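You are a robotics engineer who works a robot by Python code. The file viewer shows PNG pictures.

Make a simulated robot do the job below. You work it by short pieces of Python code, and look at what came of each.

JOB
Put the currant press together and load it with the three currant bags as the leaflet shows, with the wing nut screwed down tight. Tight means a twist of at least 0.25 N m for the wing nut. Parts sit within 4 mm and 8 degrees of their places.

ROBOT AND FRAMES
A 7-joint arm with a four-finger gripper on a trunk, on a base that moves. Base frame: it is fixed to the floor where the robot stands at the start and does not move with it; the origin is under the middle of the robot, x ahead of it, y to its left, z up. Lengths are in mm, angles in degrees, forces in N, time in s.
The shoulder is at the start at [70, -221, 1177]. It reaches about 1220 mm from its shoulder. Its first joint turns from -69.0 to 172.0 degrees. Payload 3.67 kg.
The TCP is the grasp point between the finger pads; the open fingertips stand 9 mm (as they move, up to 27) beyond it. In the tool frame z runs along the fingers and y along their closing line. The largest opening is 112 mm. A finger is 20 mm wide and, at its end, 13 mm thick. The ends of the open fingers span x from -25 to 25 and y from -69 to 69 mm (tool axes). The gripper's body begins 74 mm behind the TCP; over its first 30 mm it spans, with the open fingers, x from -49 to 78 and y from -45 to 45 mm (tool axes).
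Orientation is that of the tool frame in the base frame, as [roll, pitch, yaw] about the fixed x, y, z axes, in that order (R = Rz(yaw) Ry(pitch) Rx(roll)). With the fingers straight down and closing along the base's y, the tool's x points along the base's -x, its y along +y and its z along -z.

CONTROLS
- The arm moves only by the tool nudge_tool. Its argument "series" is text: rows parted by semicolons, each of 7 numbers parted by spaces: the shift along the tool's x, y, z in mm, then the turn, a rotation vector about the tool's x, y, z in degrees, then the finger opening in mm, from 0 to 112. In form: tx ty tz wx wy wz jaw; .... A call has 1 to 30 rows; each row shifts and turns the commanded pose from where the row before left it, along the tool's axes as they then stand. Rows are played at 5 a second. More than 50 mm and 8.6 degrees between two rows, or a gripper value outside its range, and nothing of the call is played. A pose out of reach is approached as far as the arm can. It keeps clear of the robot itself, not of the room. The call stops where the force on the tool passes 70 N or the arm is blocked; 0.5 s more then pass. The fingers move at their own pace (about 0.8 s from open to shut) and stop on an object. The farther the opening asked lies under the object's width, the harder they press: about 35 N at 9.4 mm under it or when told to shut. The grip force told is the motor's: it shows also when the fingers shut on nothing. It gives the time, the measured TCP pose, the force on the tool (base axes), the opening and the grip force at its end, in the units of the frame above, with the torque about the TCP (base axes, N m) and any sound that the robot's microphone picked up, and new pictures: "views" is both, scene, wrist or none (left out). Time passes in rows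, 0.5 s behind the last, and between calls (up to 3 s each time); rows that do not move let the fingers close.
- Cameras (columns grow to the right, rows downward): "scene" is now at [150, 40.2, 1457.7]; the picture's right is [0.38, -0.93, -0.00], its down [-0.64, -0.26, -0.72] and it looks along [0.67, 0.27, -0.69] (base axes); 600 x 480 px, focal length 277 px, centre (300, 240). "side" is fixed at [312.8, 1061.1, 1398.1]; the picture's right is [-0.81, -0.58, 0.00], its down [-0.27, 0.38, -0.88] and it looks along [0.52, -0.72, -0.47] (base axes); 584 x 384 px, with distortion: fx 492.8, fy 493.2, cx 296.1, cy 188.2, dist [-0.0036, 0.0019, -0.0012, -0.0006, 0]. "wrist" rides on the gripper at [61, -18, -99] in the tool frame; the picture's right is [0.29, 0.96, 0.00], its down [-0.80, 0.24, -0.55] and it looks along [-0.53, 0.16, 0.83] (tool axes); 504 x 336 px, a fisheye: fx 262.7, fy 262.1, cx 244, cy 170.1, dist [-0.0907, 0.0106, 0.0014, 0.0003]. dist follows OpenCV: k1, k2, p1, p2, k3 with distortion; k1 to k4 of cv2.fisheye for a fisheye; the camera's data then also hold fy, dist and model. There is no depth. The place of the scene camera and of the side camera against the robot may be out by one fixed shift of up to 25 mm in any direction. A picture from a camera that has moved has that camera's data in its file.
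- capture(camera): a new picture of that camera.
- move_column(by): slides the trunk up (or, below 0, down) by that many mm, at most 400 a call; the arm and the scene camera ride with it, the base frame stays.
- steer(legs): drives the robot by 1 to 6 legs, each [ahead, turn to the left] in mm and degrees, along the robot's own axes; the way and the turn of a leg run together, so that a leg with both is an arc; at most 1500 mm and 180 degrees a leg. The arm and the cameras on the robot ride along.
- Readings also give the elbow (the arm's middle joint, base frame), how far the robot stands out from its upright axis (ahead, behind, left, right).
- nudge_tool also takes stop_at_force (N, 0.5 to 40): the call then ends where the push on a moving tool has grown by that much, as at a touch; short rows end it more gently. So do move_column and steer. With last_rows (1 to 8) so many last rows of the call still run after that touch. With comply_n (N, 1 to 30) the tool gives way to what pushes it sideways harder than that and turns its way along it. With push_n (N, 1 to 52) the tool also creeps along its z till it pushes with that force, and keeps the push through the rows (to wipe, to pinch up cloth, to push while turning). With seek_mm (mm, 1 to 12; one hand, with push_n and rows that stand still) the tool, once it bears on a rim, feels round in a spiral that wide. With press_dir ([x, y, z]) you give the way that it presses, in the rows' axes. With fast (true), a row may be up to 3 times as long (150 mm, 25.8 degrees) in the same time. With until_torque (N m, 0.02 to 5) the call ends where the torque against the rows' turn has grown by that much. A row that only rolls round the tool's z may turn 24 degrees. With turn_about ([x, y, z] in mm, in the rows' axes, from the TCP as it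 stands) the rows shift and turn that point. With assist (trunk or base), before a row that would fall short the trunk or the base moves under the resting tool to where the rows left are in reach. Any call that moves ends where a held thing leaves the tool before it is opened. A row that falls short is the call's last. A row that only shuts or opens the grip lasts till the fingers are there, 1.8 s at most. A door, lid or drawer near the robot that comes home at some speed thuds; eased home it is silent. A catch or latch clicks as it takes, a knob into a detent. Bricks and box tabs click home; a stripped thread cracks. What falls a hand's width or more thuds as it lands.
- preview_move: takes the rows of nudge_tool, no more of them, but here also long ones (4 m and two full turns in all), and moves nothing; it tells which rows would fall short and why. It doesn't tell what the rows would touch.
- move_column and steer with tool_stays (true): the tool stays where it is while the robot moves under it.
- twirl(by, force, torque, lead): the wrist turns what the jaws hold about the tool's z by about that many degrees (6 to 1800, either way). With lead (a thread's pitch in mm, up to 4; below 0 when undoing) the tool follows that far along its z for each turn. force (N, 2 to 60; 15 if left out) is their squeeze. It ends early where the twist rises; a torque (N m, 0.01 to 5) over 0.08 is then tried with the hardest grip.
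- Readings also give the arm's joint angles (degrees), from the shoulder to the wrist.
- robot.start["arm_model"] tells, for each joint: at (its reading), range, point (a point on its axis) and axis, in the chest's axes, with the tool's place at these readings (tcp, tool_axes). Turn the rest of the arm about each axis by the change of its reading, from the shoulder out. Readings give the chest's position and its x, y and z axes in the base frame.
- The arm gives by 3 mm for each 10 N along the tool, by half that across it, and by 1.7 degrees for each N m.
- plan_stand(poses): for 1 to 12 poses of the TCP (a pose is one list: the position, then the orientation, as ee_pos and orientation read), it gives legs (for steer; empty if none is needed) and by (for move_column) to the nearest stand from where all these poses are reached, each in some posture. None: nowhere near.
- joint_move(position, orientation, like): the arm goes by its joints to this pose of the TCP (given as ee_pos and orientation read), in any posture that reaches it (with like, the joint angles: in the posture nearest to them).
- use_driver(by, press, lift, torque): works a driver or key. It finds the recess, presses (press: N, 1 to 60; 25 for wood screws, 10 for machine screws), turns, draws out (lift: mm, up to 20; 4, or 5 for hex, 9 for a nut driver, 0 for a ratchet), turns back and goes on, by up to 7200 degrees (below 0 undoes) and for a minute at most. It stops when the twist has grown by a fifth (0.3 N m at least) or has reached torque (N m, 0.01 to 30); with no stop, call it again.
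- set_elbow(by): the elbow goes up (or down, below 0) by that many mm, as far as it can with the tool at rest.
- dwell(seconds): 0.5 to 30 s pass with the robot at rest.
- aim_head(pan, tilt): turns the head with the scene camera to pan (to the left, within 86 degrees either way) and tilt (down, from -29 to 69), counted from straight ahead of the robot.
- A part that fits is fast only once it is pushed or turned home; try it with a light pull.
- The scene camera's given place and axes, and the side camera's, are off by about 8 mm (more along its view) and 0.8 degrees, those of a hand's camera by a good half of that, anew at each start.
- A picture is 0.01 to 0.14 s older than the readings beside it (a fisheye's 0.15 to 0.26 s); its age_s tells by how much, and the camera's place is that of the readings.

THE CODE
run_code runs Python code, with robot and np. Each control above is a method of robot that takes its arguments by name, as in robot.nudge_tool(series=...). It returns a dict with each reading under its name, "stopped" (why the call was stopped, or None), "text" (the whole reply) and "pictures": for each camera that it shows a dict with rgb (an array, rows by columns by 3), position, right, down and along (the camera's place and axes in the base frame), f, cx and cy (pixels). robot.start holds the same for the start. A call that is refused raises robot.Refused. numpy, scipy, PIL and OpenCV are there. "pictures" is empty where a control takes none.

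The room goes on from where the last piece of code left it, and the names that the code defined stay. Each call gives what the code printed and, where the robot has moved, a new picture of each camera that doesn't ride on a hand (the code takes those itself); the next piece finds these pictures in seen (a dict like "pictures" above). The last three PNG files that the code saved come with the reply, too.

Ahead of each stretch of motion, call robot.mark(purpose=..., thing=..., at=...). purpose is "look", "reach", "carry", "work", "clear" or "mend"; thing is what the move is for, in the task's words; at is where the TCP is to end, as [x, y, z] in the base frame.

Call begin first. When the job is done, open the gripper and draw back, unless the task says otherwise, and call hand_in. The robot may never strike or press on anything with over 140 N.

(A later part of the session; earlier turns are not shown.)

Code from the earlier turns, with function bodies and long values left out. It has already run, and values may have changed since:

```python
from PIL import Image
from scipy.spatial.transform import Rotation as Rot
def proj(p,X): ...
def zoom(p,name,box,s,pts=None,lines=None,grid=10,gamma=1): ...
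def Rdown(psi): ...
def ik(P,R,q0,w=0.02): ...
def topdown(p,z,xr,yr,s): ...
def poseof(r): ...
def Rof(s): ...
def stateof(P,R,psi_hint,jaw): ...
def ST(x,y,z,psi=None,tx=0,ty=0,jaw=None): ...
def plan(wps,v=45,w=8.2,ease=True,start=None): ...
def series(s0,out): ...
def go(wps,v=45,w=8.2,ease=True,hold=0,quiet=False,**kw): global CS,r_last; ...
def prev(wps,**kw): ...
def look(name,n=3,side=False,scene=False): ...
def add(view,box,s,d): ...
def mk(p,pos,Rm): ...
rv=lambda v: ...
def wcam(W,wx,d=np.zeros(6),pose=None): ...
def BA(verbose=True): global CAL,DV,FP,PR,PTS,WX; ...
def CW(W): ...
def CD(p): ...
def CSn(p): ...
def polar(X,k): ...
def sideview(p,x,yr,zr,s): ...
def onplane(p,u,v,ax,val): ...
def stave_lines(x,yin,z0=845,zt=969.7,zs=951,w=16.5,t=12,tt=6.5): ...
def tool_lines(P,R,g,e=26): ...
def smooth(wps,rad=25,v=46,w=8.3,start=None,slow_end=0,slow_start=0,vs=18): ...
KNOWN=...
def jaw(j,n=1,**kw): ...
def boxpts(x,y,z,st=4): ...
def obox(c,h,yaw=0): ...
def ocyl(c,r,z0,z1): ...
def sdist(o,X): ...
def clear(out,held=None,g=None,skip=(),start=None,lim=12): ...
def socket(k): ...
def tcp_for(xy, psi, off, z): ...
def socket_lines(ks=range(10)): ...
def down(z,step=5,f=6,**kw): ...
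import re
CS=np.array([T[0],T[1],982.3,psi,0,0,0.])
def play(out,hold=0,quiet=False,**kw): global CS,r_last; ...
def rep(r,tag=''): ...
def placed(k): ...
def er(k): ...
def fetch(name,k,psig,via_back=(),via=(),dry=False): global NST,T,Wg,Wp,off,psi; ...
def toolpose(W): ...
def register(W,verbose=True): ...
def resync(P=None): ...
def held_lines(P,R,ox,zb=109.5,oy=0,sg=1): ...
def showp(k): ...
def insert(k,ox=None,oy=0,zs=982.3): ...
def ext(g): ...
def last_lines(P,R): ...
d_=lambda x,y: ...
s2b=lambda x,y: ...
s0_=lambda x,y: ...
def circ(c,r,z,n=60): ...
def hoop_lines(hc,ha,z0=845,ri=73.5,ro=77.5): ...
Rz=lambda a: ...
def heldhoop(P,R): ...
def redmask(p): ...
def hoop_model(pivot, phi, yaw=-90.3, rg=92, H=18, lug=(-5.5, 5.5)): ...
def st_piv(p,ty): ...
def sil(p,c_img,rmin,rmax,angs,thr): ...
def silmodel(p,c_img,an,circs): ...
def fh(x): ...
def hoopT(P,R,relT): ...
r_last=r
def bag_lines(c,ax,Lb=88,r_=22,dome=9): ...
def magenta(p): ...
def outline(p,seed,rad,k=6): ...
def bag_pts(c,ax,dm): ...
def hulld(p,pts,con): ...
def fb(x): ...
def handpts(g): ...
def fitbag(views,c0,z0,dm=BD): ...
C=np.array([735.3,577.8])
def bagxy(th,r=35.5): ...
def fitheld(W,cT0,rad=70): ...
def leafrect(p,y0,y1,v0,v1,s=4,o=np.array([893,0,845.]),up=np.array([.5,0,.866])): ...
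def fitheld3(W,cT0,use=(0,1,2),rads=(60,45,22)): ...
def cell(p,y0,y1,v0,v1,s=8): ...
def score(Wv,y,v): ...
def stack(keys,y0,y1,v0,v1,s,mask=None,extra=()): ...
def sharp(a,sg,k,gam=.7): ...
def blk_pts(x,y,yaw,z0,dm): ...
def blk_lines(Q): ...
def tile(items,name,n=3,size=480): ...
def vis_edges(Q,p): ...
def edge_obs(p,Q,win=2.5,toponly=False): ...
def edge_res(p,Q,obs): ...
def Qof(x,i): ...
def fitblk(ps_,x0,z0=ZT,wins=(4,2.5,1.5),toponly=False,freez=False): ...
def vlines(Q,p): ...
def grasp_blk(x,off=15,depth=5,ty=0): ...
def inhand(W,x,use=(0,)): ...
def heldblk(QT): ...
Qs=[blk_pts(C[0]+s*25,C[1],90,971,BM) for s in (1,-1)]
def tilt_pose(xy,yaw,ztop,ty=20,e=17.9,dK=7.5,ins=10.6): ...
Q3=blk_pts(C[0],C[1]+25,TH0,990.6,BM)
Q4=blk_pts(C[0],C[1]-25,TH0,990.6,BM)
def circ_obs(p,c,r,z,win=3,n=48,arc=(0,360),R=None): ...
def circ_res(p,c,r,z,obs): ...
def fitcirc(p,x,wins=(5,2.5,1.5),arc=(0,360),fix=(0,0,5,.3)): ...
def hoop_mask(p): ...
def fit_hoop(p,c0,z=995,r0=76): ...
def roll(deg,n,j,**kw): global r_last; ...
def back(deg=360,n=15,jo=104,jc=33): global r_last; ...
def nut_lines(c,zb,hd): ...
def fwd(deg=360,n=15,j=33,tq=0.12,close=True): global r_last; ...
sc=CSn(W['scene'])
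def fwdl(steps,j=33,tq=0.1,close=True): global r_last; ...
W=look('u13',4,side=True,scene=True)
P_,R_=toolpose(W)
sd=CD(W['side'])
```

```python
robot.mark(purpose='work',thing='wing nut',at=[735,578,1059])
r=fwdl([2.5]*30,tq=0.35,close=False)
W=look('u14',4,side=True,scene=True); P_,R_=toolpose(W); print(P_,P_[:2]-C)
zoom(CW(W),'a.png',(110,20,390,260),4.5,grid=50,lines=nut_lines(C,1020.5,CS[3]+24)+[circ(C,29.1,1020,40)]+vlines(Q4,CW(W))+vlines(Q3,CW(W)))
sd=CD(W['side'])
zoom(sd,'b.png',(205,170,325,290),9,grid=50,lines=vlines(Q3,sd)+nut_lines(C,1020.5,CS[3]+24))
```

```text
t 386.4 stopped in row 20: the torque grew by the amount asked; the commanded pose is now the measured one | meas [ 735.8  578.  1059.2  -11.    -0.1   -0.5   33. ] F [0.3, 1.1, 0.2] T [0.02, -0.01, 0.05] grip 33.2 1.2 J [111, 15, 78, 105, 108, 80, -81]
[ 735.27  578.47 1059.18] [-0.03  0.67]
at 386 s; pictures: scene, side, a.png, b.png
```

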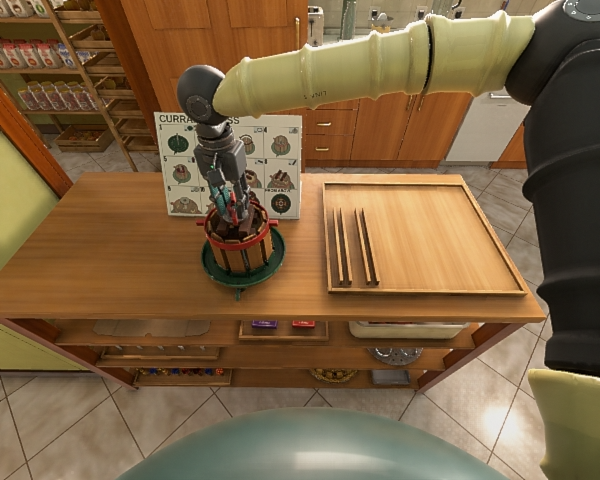

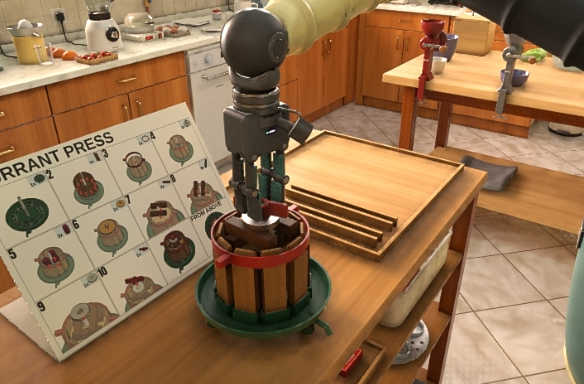

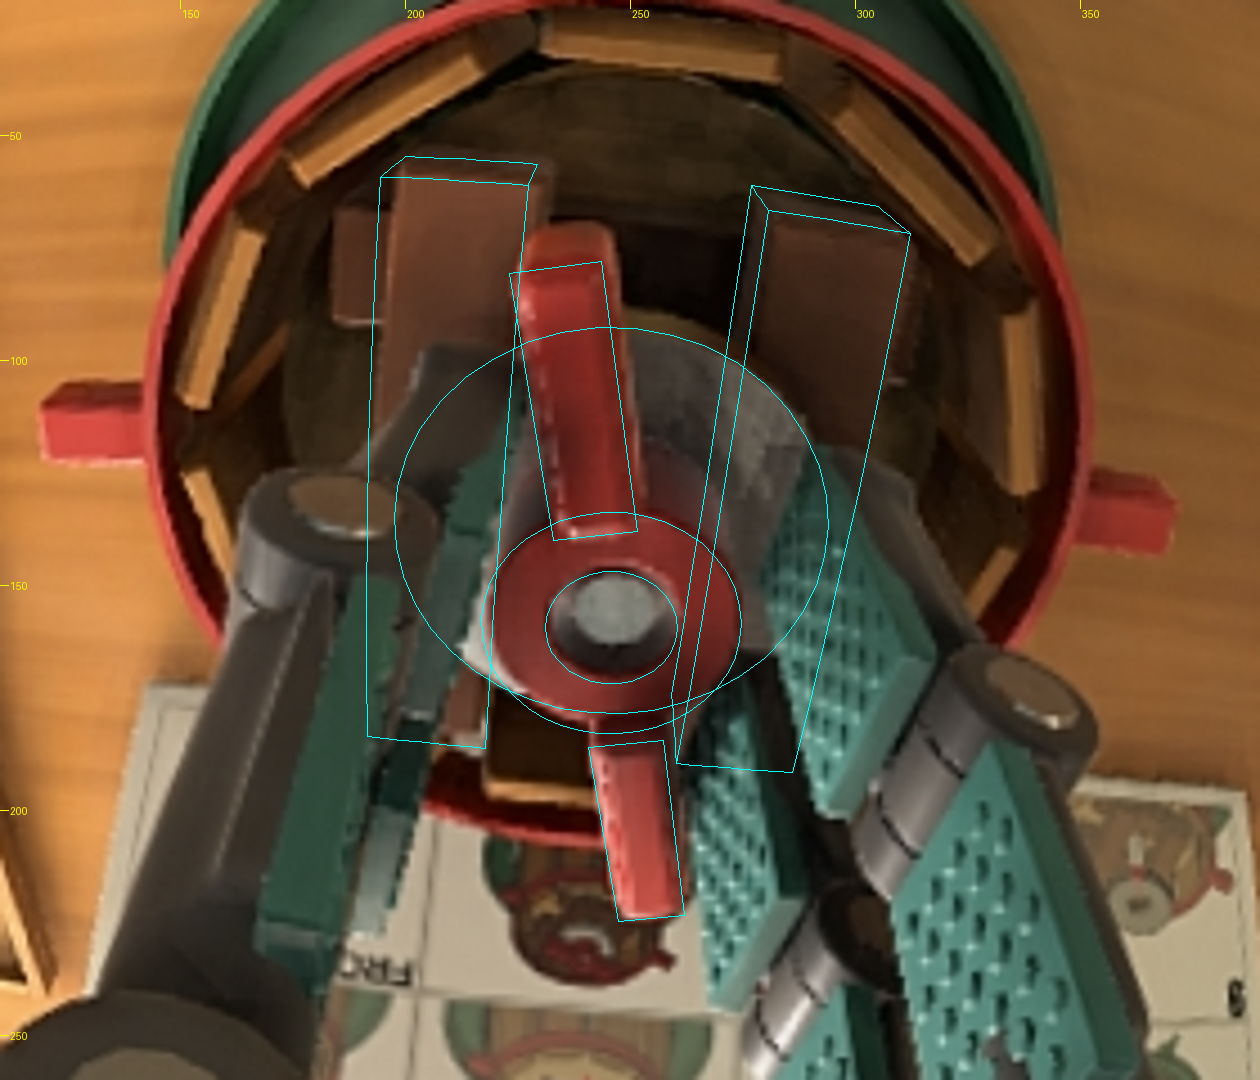

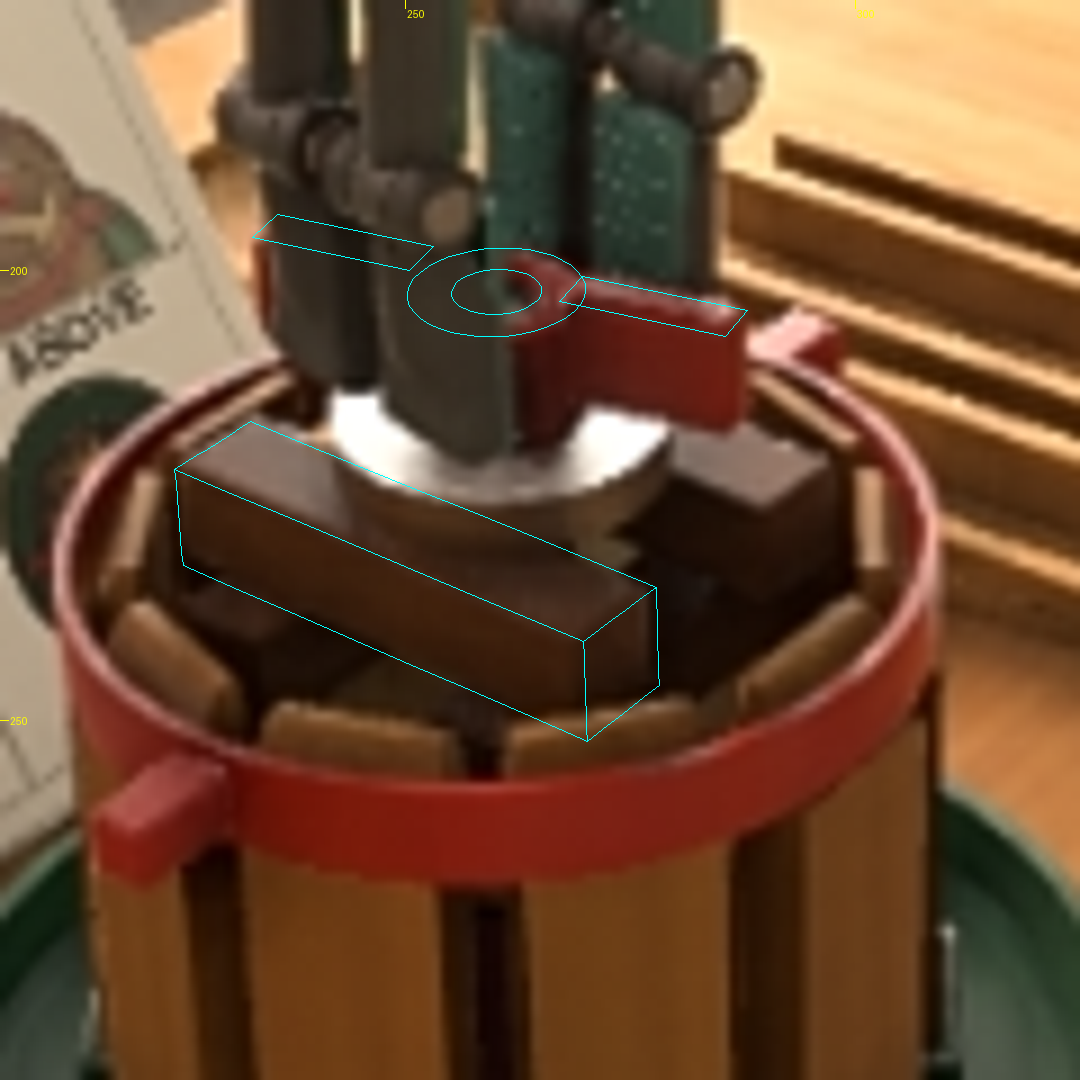

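```python
r=fwdl([2.5]*6+[0,0,0],tq=0.5,close=False)
print([l for l in r['text'].split('\n') if 'mean' in l or 'torque' in l or 'sound' in l])
W=look('u15',4,side=True,scene=True); P_,R_=toolpose(W)
sd=CD(W['side'])
zoom(sd,'b.png',(205,170,325,290),9,grid=50,lines=vlines(Q3,sd)+vlines(Q4,sd))
```

```text
t 390.2 None | meas [ 735.6  577.8 1059.2  -25.3   -0.3   -0.2   33. ] F [-0.5, 0.5, -0.2] T [0.02, 0.05, 0.35] grip 34.9 6.3 J [112, 15, 77, 105, 109, 78, -67]
['mean force: [-0.73, 0.98, -0.14]', 'torque: [0.02, 0.05, 0.35]']
at 390 s; pictures: scene, side, b.png
```

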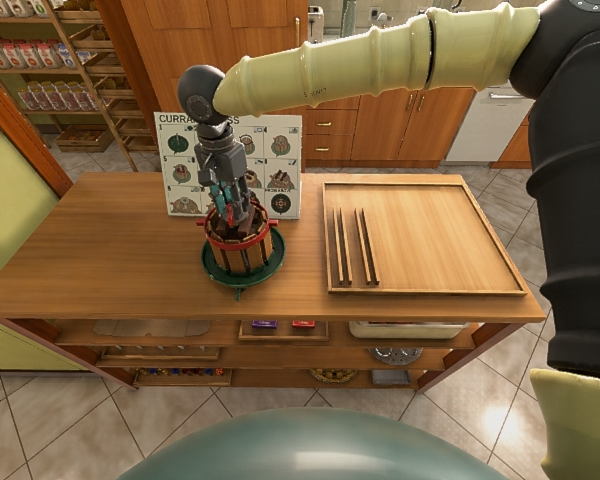

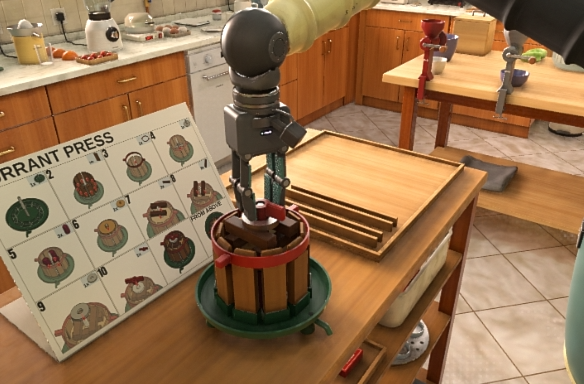

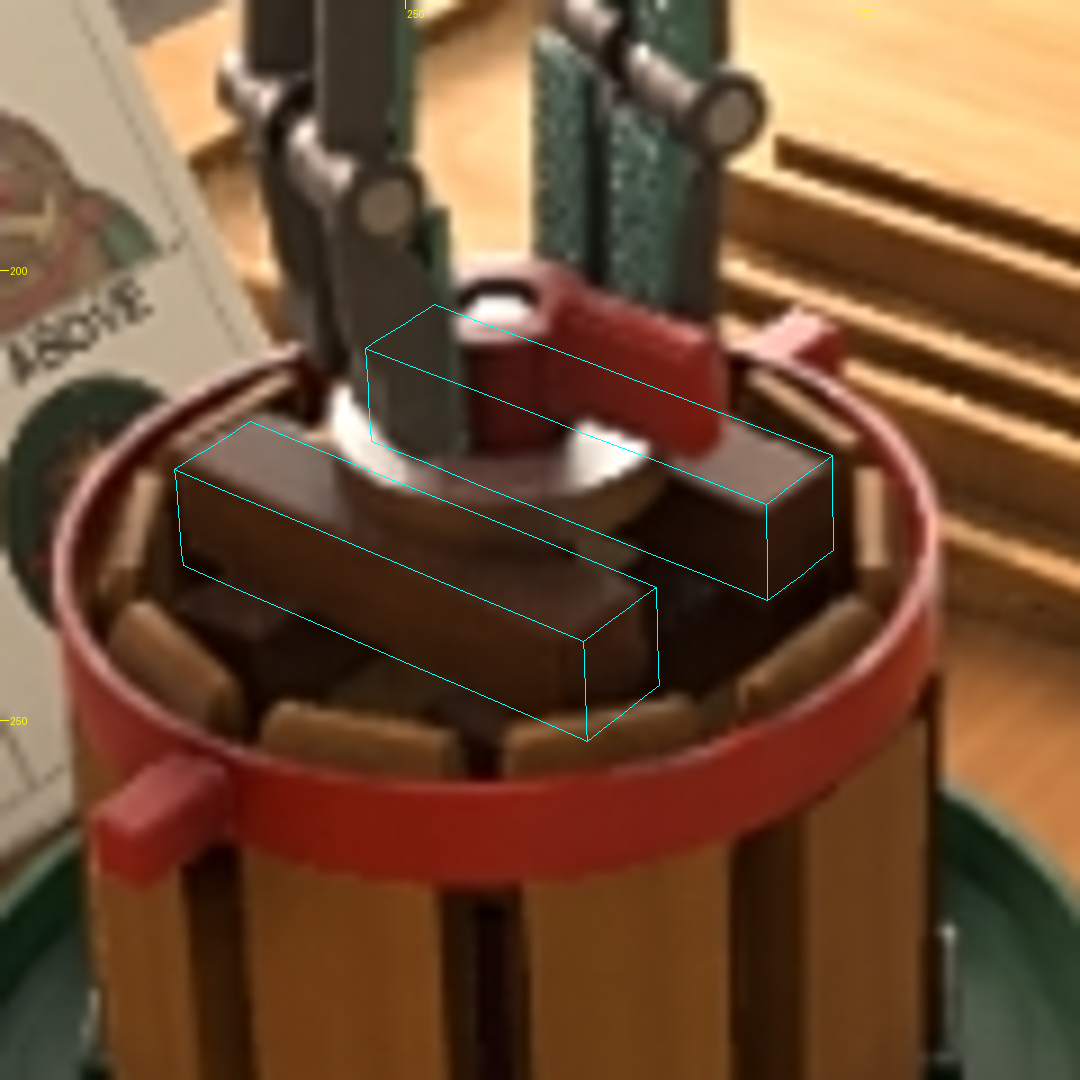

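```python
print(CS)
W=look('x',1)
print(toolpose(W))
```

```text
[ 734.99  578.2  1060.69  -26.      0.      0.     33.  ]
(array([ 735.29,  577.42, 1059.63]), array([[-0.9 ,  0.43,  0.  ],
       [ 0.43,  0.9 ,  0.  ],
       [-0.  ,  0.  , -1.  ]]))
at 390 s; pictures: none, as the robot has not moved
```

```python
robot.mark(purpose='clear',thing='wing nut',at=[650,440,1160])
CS[:3]=[735.2,577.7,1060.0]
s0=CS.copy()
a=s0.copy(); a[6]=60
out=[a,a]+smooth([ST(735.2,577.7,1125,-26,0,0,60),ST(650,440,1160,-26,0,0,60)],rad=18,start=a,slow_start=15)
print(np.round(np.array(out),1))
print(robot.preview_move(series='; '.join(series(CS,out)))['text'])
```

```text
[[ 735.2  577.7 1060.   -26.     0.     0.    60. ]
 [ 735.2  577.7 1060.   -26.     0.     0.    60. ]
 [ 735.2  577.7 1078.1  -26.     0.     0.    60. ]
 [ 735.2  577.7 1105.2  -26.     0.     0.    60. ]
 [ 722.2  556.6 1130.3  -26.     0.     0.    60. ]
 [ 698.6  518.6 1140.   -26.     0.     0.    60. ]
 [ 676.5  482.8 1149.1  -26.     0.     0.    60. ]
 [ 660.2  456.5 1155.8  -26.     0.     0.    60. ]
 [ 650.   440.  1160.   -26.     0.     0.    60. ]]
every row is in reach
at 390 s; pictures: scene, side
```

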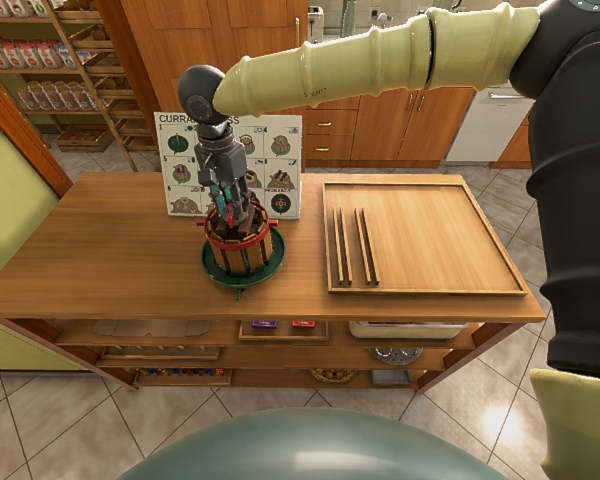

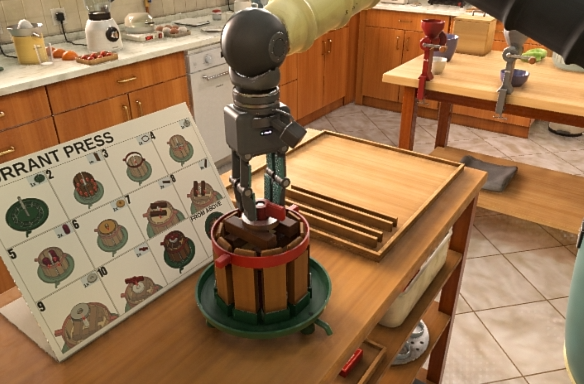

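```python
out=[a,a]+smooth([ST(735.2,577.7,1130,-26,0,0,60),ST(660,490,1160,-26,0,0,60)],rad=14,start=a,slow_start=15)
r=play(out,hold=1)
Wf=look('final',4,side=True,scene=True)
zoom(Wf,'f_w.png',(0,0,504,336),2.4,grid=20)
zoom(Wf['side'],'f_s.png',(190,170,350,350),6)
zoom(Wf['scene'],'f_c.png',(180,170,310,310),7)
```

```text
t 393.6  | meas [ 660.1  490.3 1161.9  -25.8   -0.1   -0.5   59.3] d [ 0.1  0.3  1.9  0.2 -0.1 -0.5] F [-0.4, -0.4, 1.0] T [0.0, 0.04, -0.03] grip 0.1 J [121, 25, 82, 117, 117, 83, -64]
at 394 s; pictures: scene, side, f_w.png, f_s.png, f_c.png
```

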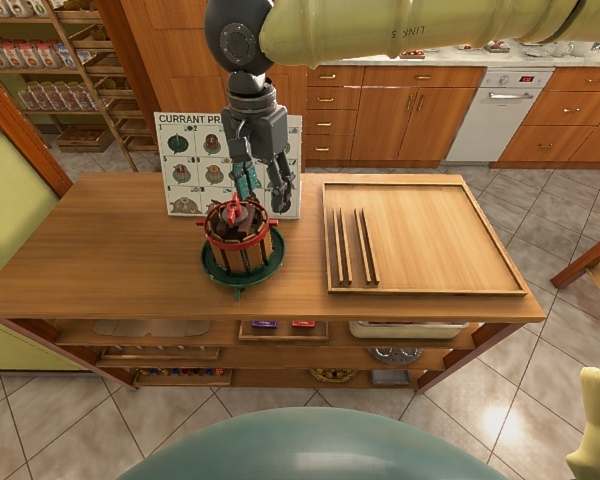

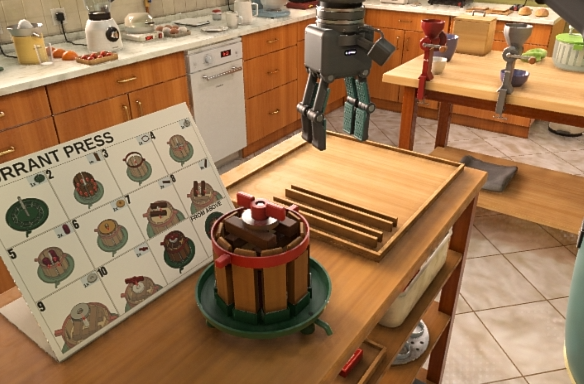

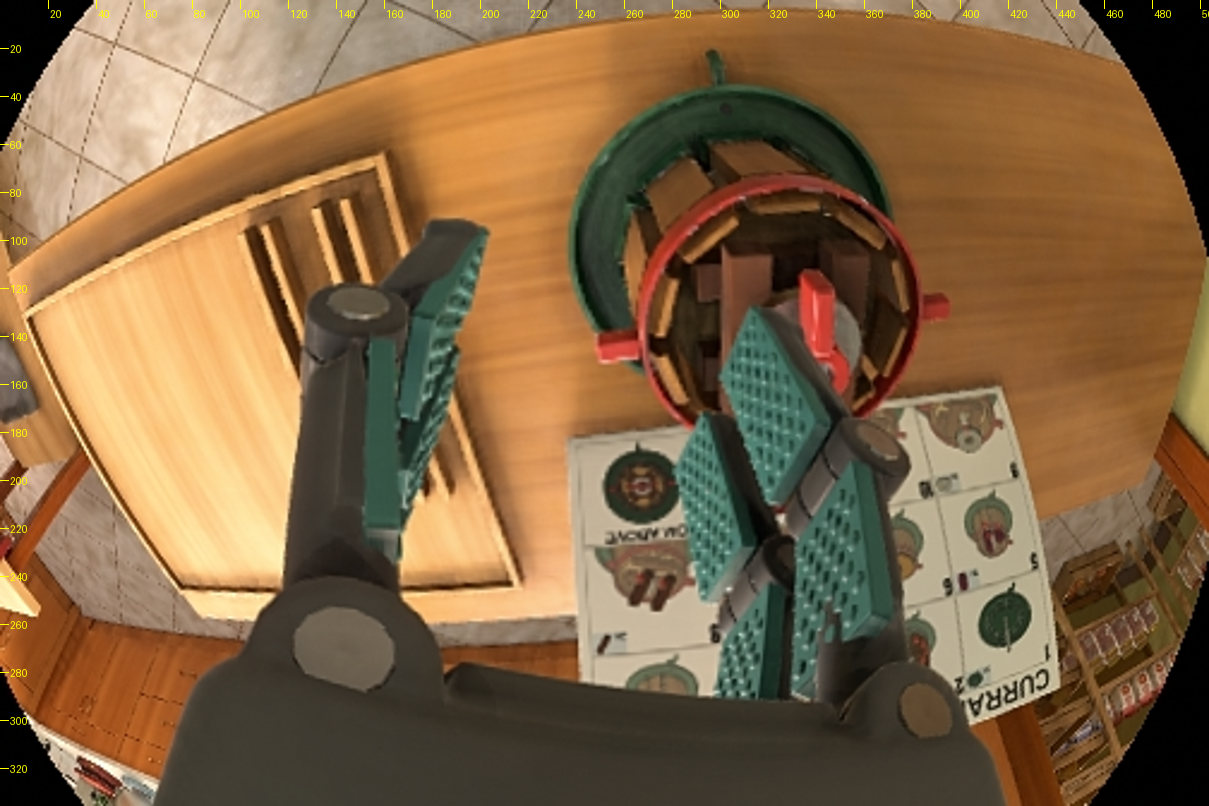

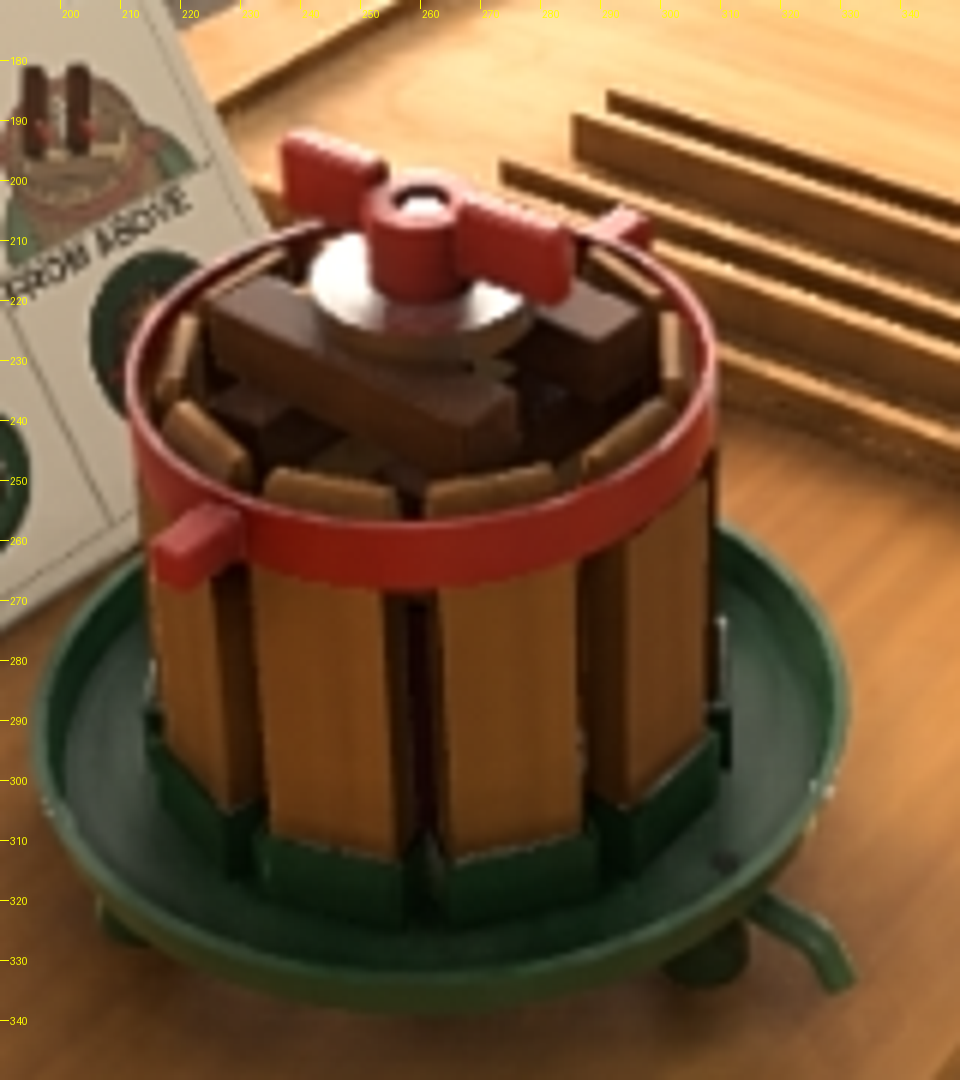

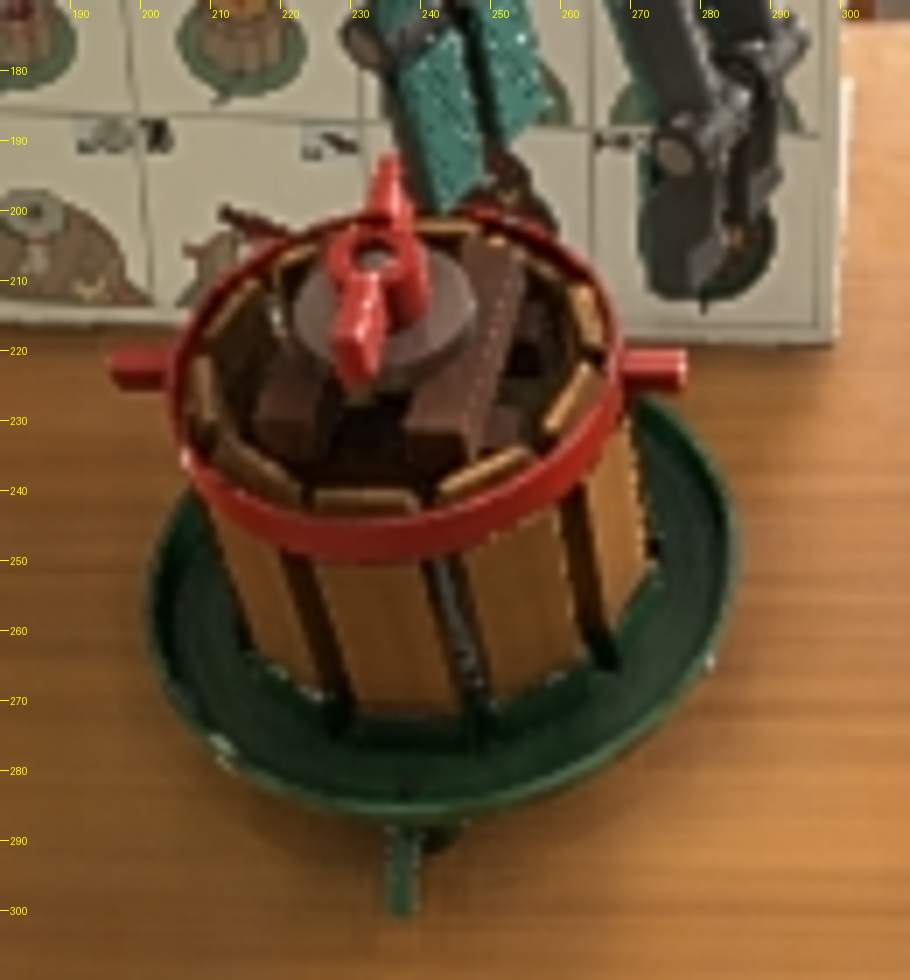

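```python
pw=CW(Wf); pd=CD(Wf['side']); ps=CSn(Wf['scene'])
def LL(p,low=True):
    L=vlines(Q3,p)+vlines(Q4,p)+nut_lines(C,1020.5,0)
    if low: L+=vlines(Qs[0],p)+vlines(Qs[1],p)
    return L
def both(p,name,box,s,low=True,gamma=.7):
    a=zoom(p,None,box,s,gamma=gamma); b=zoom(p,None,box,s,lines=LL(p,low),gamma=gamma)
    im=Image.new('RGB',(a.width*2,a.height)); im.paste(a,(0,0)); im.paste(b,(a.width,0)); im.save(name)
both(pw,'g_w.png',(260,70,390,200),6.5)
both(pd,'g_s.png',(205,180,315,275),7.5,False)
both(ps,'g_c.png',(195,185,280,255),9.5,False)
```

```text
at 394 s; pictures: g_w.png, g_s.png, g_c.png
```

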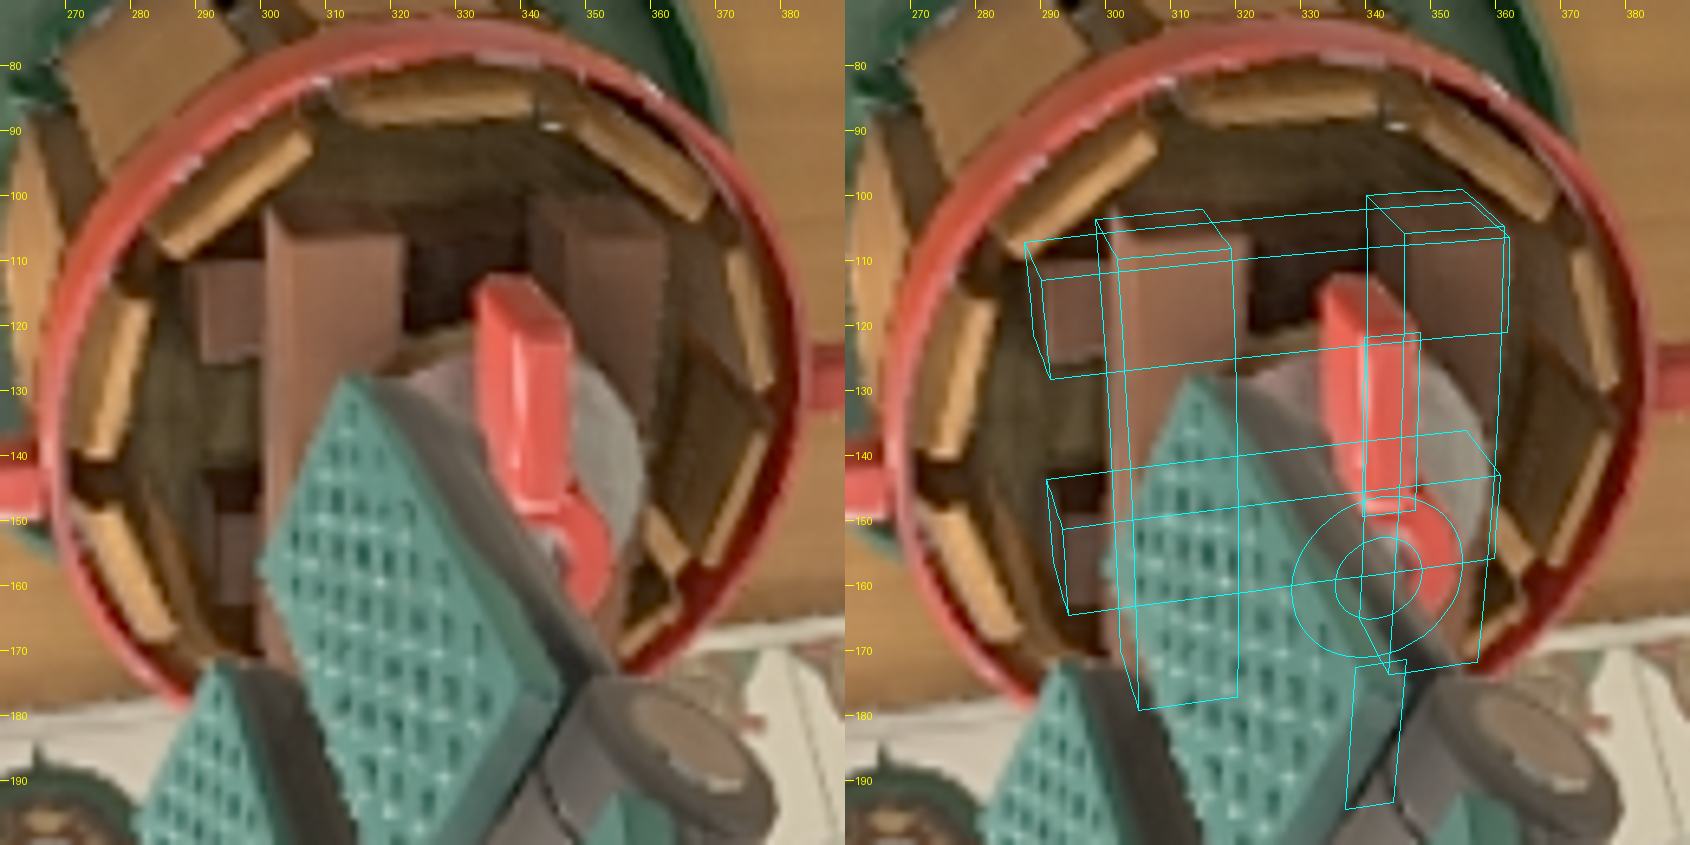

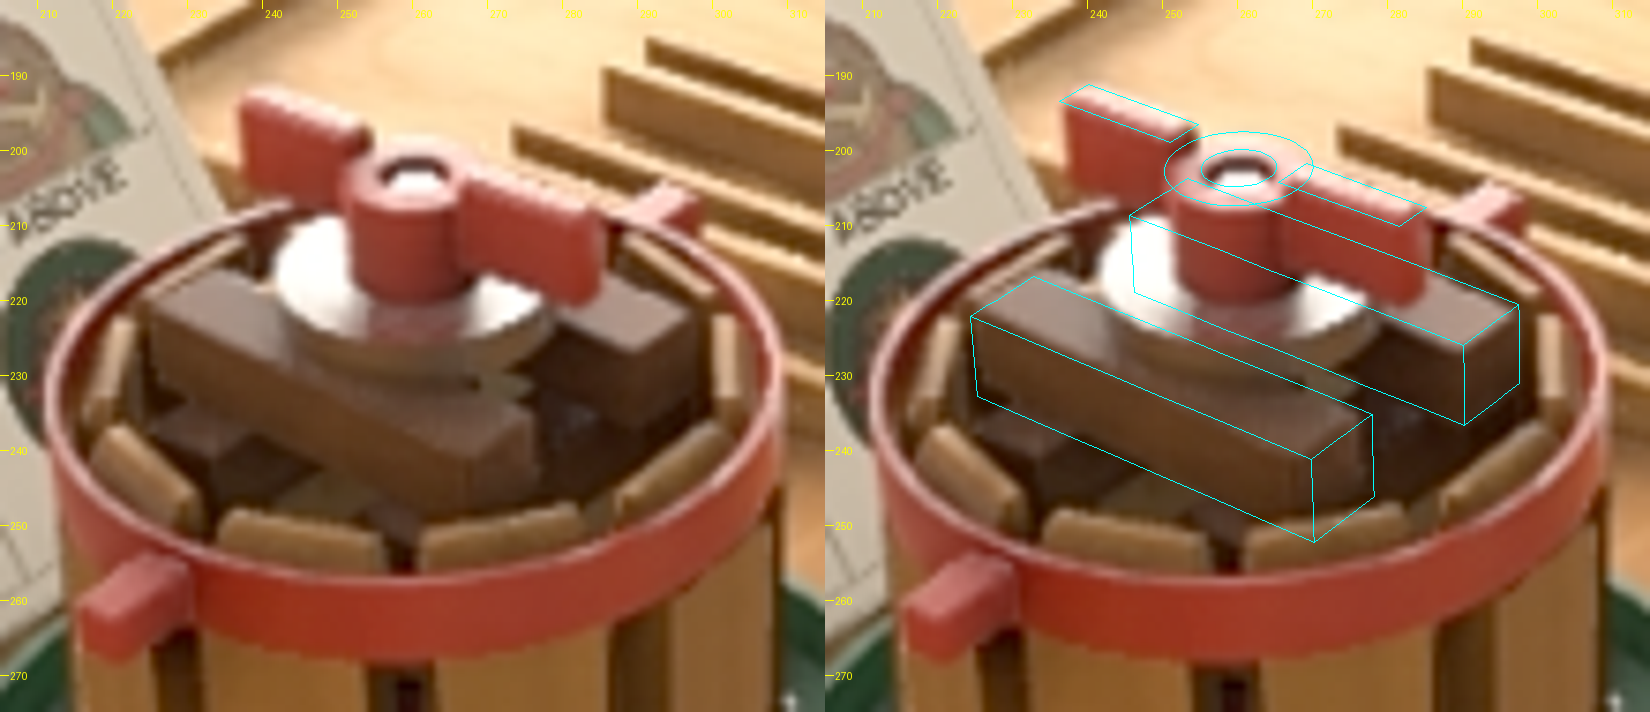

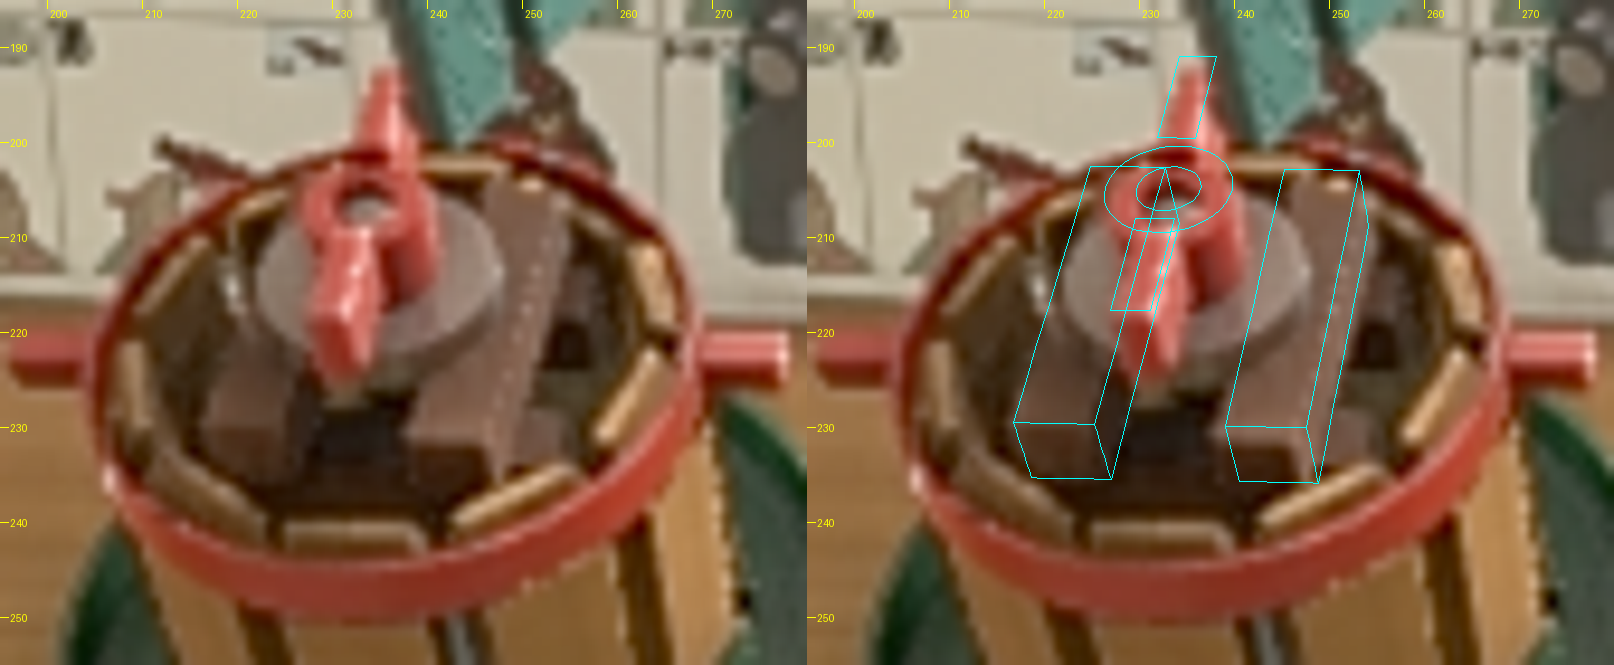

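```python
from scipy.optimize import least_squares
def rq(Q,dx,dy,a,dz=0):
    c=Q.mean(0); R=Rot.from_euler('z',a,degrees=True).as_matrix(); return (Q-c)@R.T+c+[dx,dy,dz]
# top corners: 4=(-x,-y) 5=(+x,-y) 6=(+x,+y) 7=(-x,+y)
obs={'Q4':(Q4,[(pw,4,(304.6,106.2)),(pw,7,(322,105.6)),(pd,4,(296.8,221.6)),(pd,7,(289.4,226.8)),(ps,4,(246.8,230.9)),(ps,7,(237.6,230.4)),(ps,5,(255,204)),(ps,6,(246.6,203.6))]),
     'Q3':(Q3,[(pw,4,(346.8,106)),(pw,7,(362,106.5)),(pd,4,(276,234.6)),(pd,7,(267.8,240.6)),(pd,6,(224.3,221)),(pd,5,(233,215.6)),(ps,7,(216,229.6)),(ps,4,(224.8,229.8))])}
for k,(Q,O) in obs.items():
    f=lambda x: np.concatenate([proj(p,rq(Q,*x)[[i]])[0]-np.array(uv) for p,i,uv in O])
    s=least_squares(f,[0,0,0]); print(k,np.round(s.x,1),'centre rel',np.round(Q.mean(0)[:2]+s.x[:2]-np.array(C),1),np.round(s.fun,1))
# lower blocks, visible -y ends in wrist picture
for k,Q,O in (('low near',Qs[1],[(pw,7,(290.3,110.2)),(pw,4,(290.8,125.6))]),('low far',Qs[0],[(pw,7,(293,149)),(pw,4,(293.4,163))])):
    f=lambda x: np.concatenate([proj(p,rq(Q,x[0],x[1],-3)[[i]])[0]-np.array(uv) for p,i,uv in O])
    s=least_squares(f,[0,0]); print(k,np.round(s.x,1),np.round(s.fun,1))
```

```text
Q4 [-2.7 -0.5 -4.5] centre rel [ -2.7 -25.5] [-0.   0.5  0.1  0.9  1.3  0.5  0.5  0.5 -0.8  0.2 -0.1  0.  -0.4 -0.   0.2 -0.2]
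Q3 [ 1.6 -0.6 -2.2] centre rel [ 1.6 24.4] [ 0.2  0.9  0.3  0.   0.8  0.7  0.5  0.6  0.2  0.2  0.2  0.4  0.4 -0.8  0.1 -0.6]
low near [-1.3 -0.1] [-0. -0.  0.  0.]
low far [-0.7 -0.8] [ 0.1  0.3 -0.1 -0.3]
at 394 s; pictures: none, as the robot has not moved
```

Request:
hand_in()

```text
Handed in.
```

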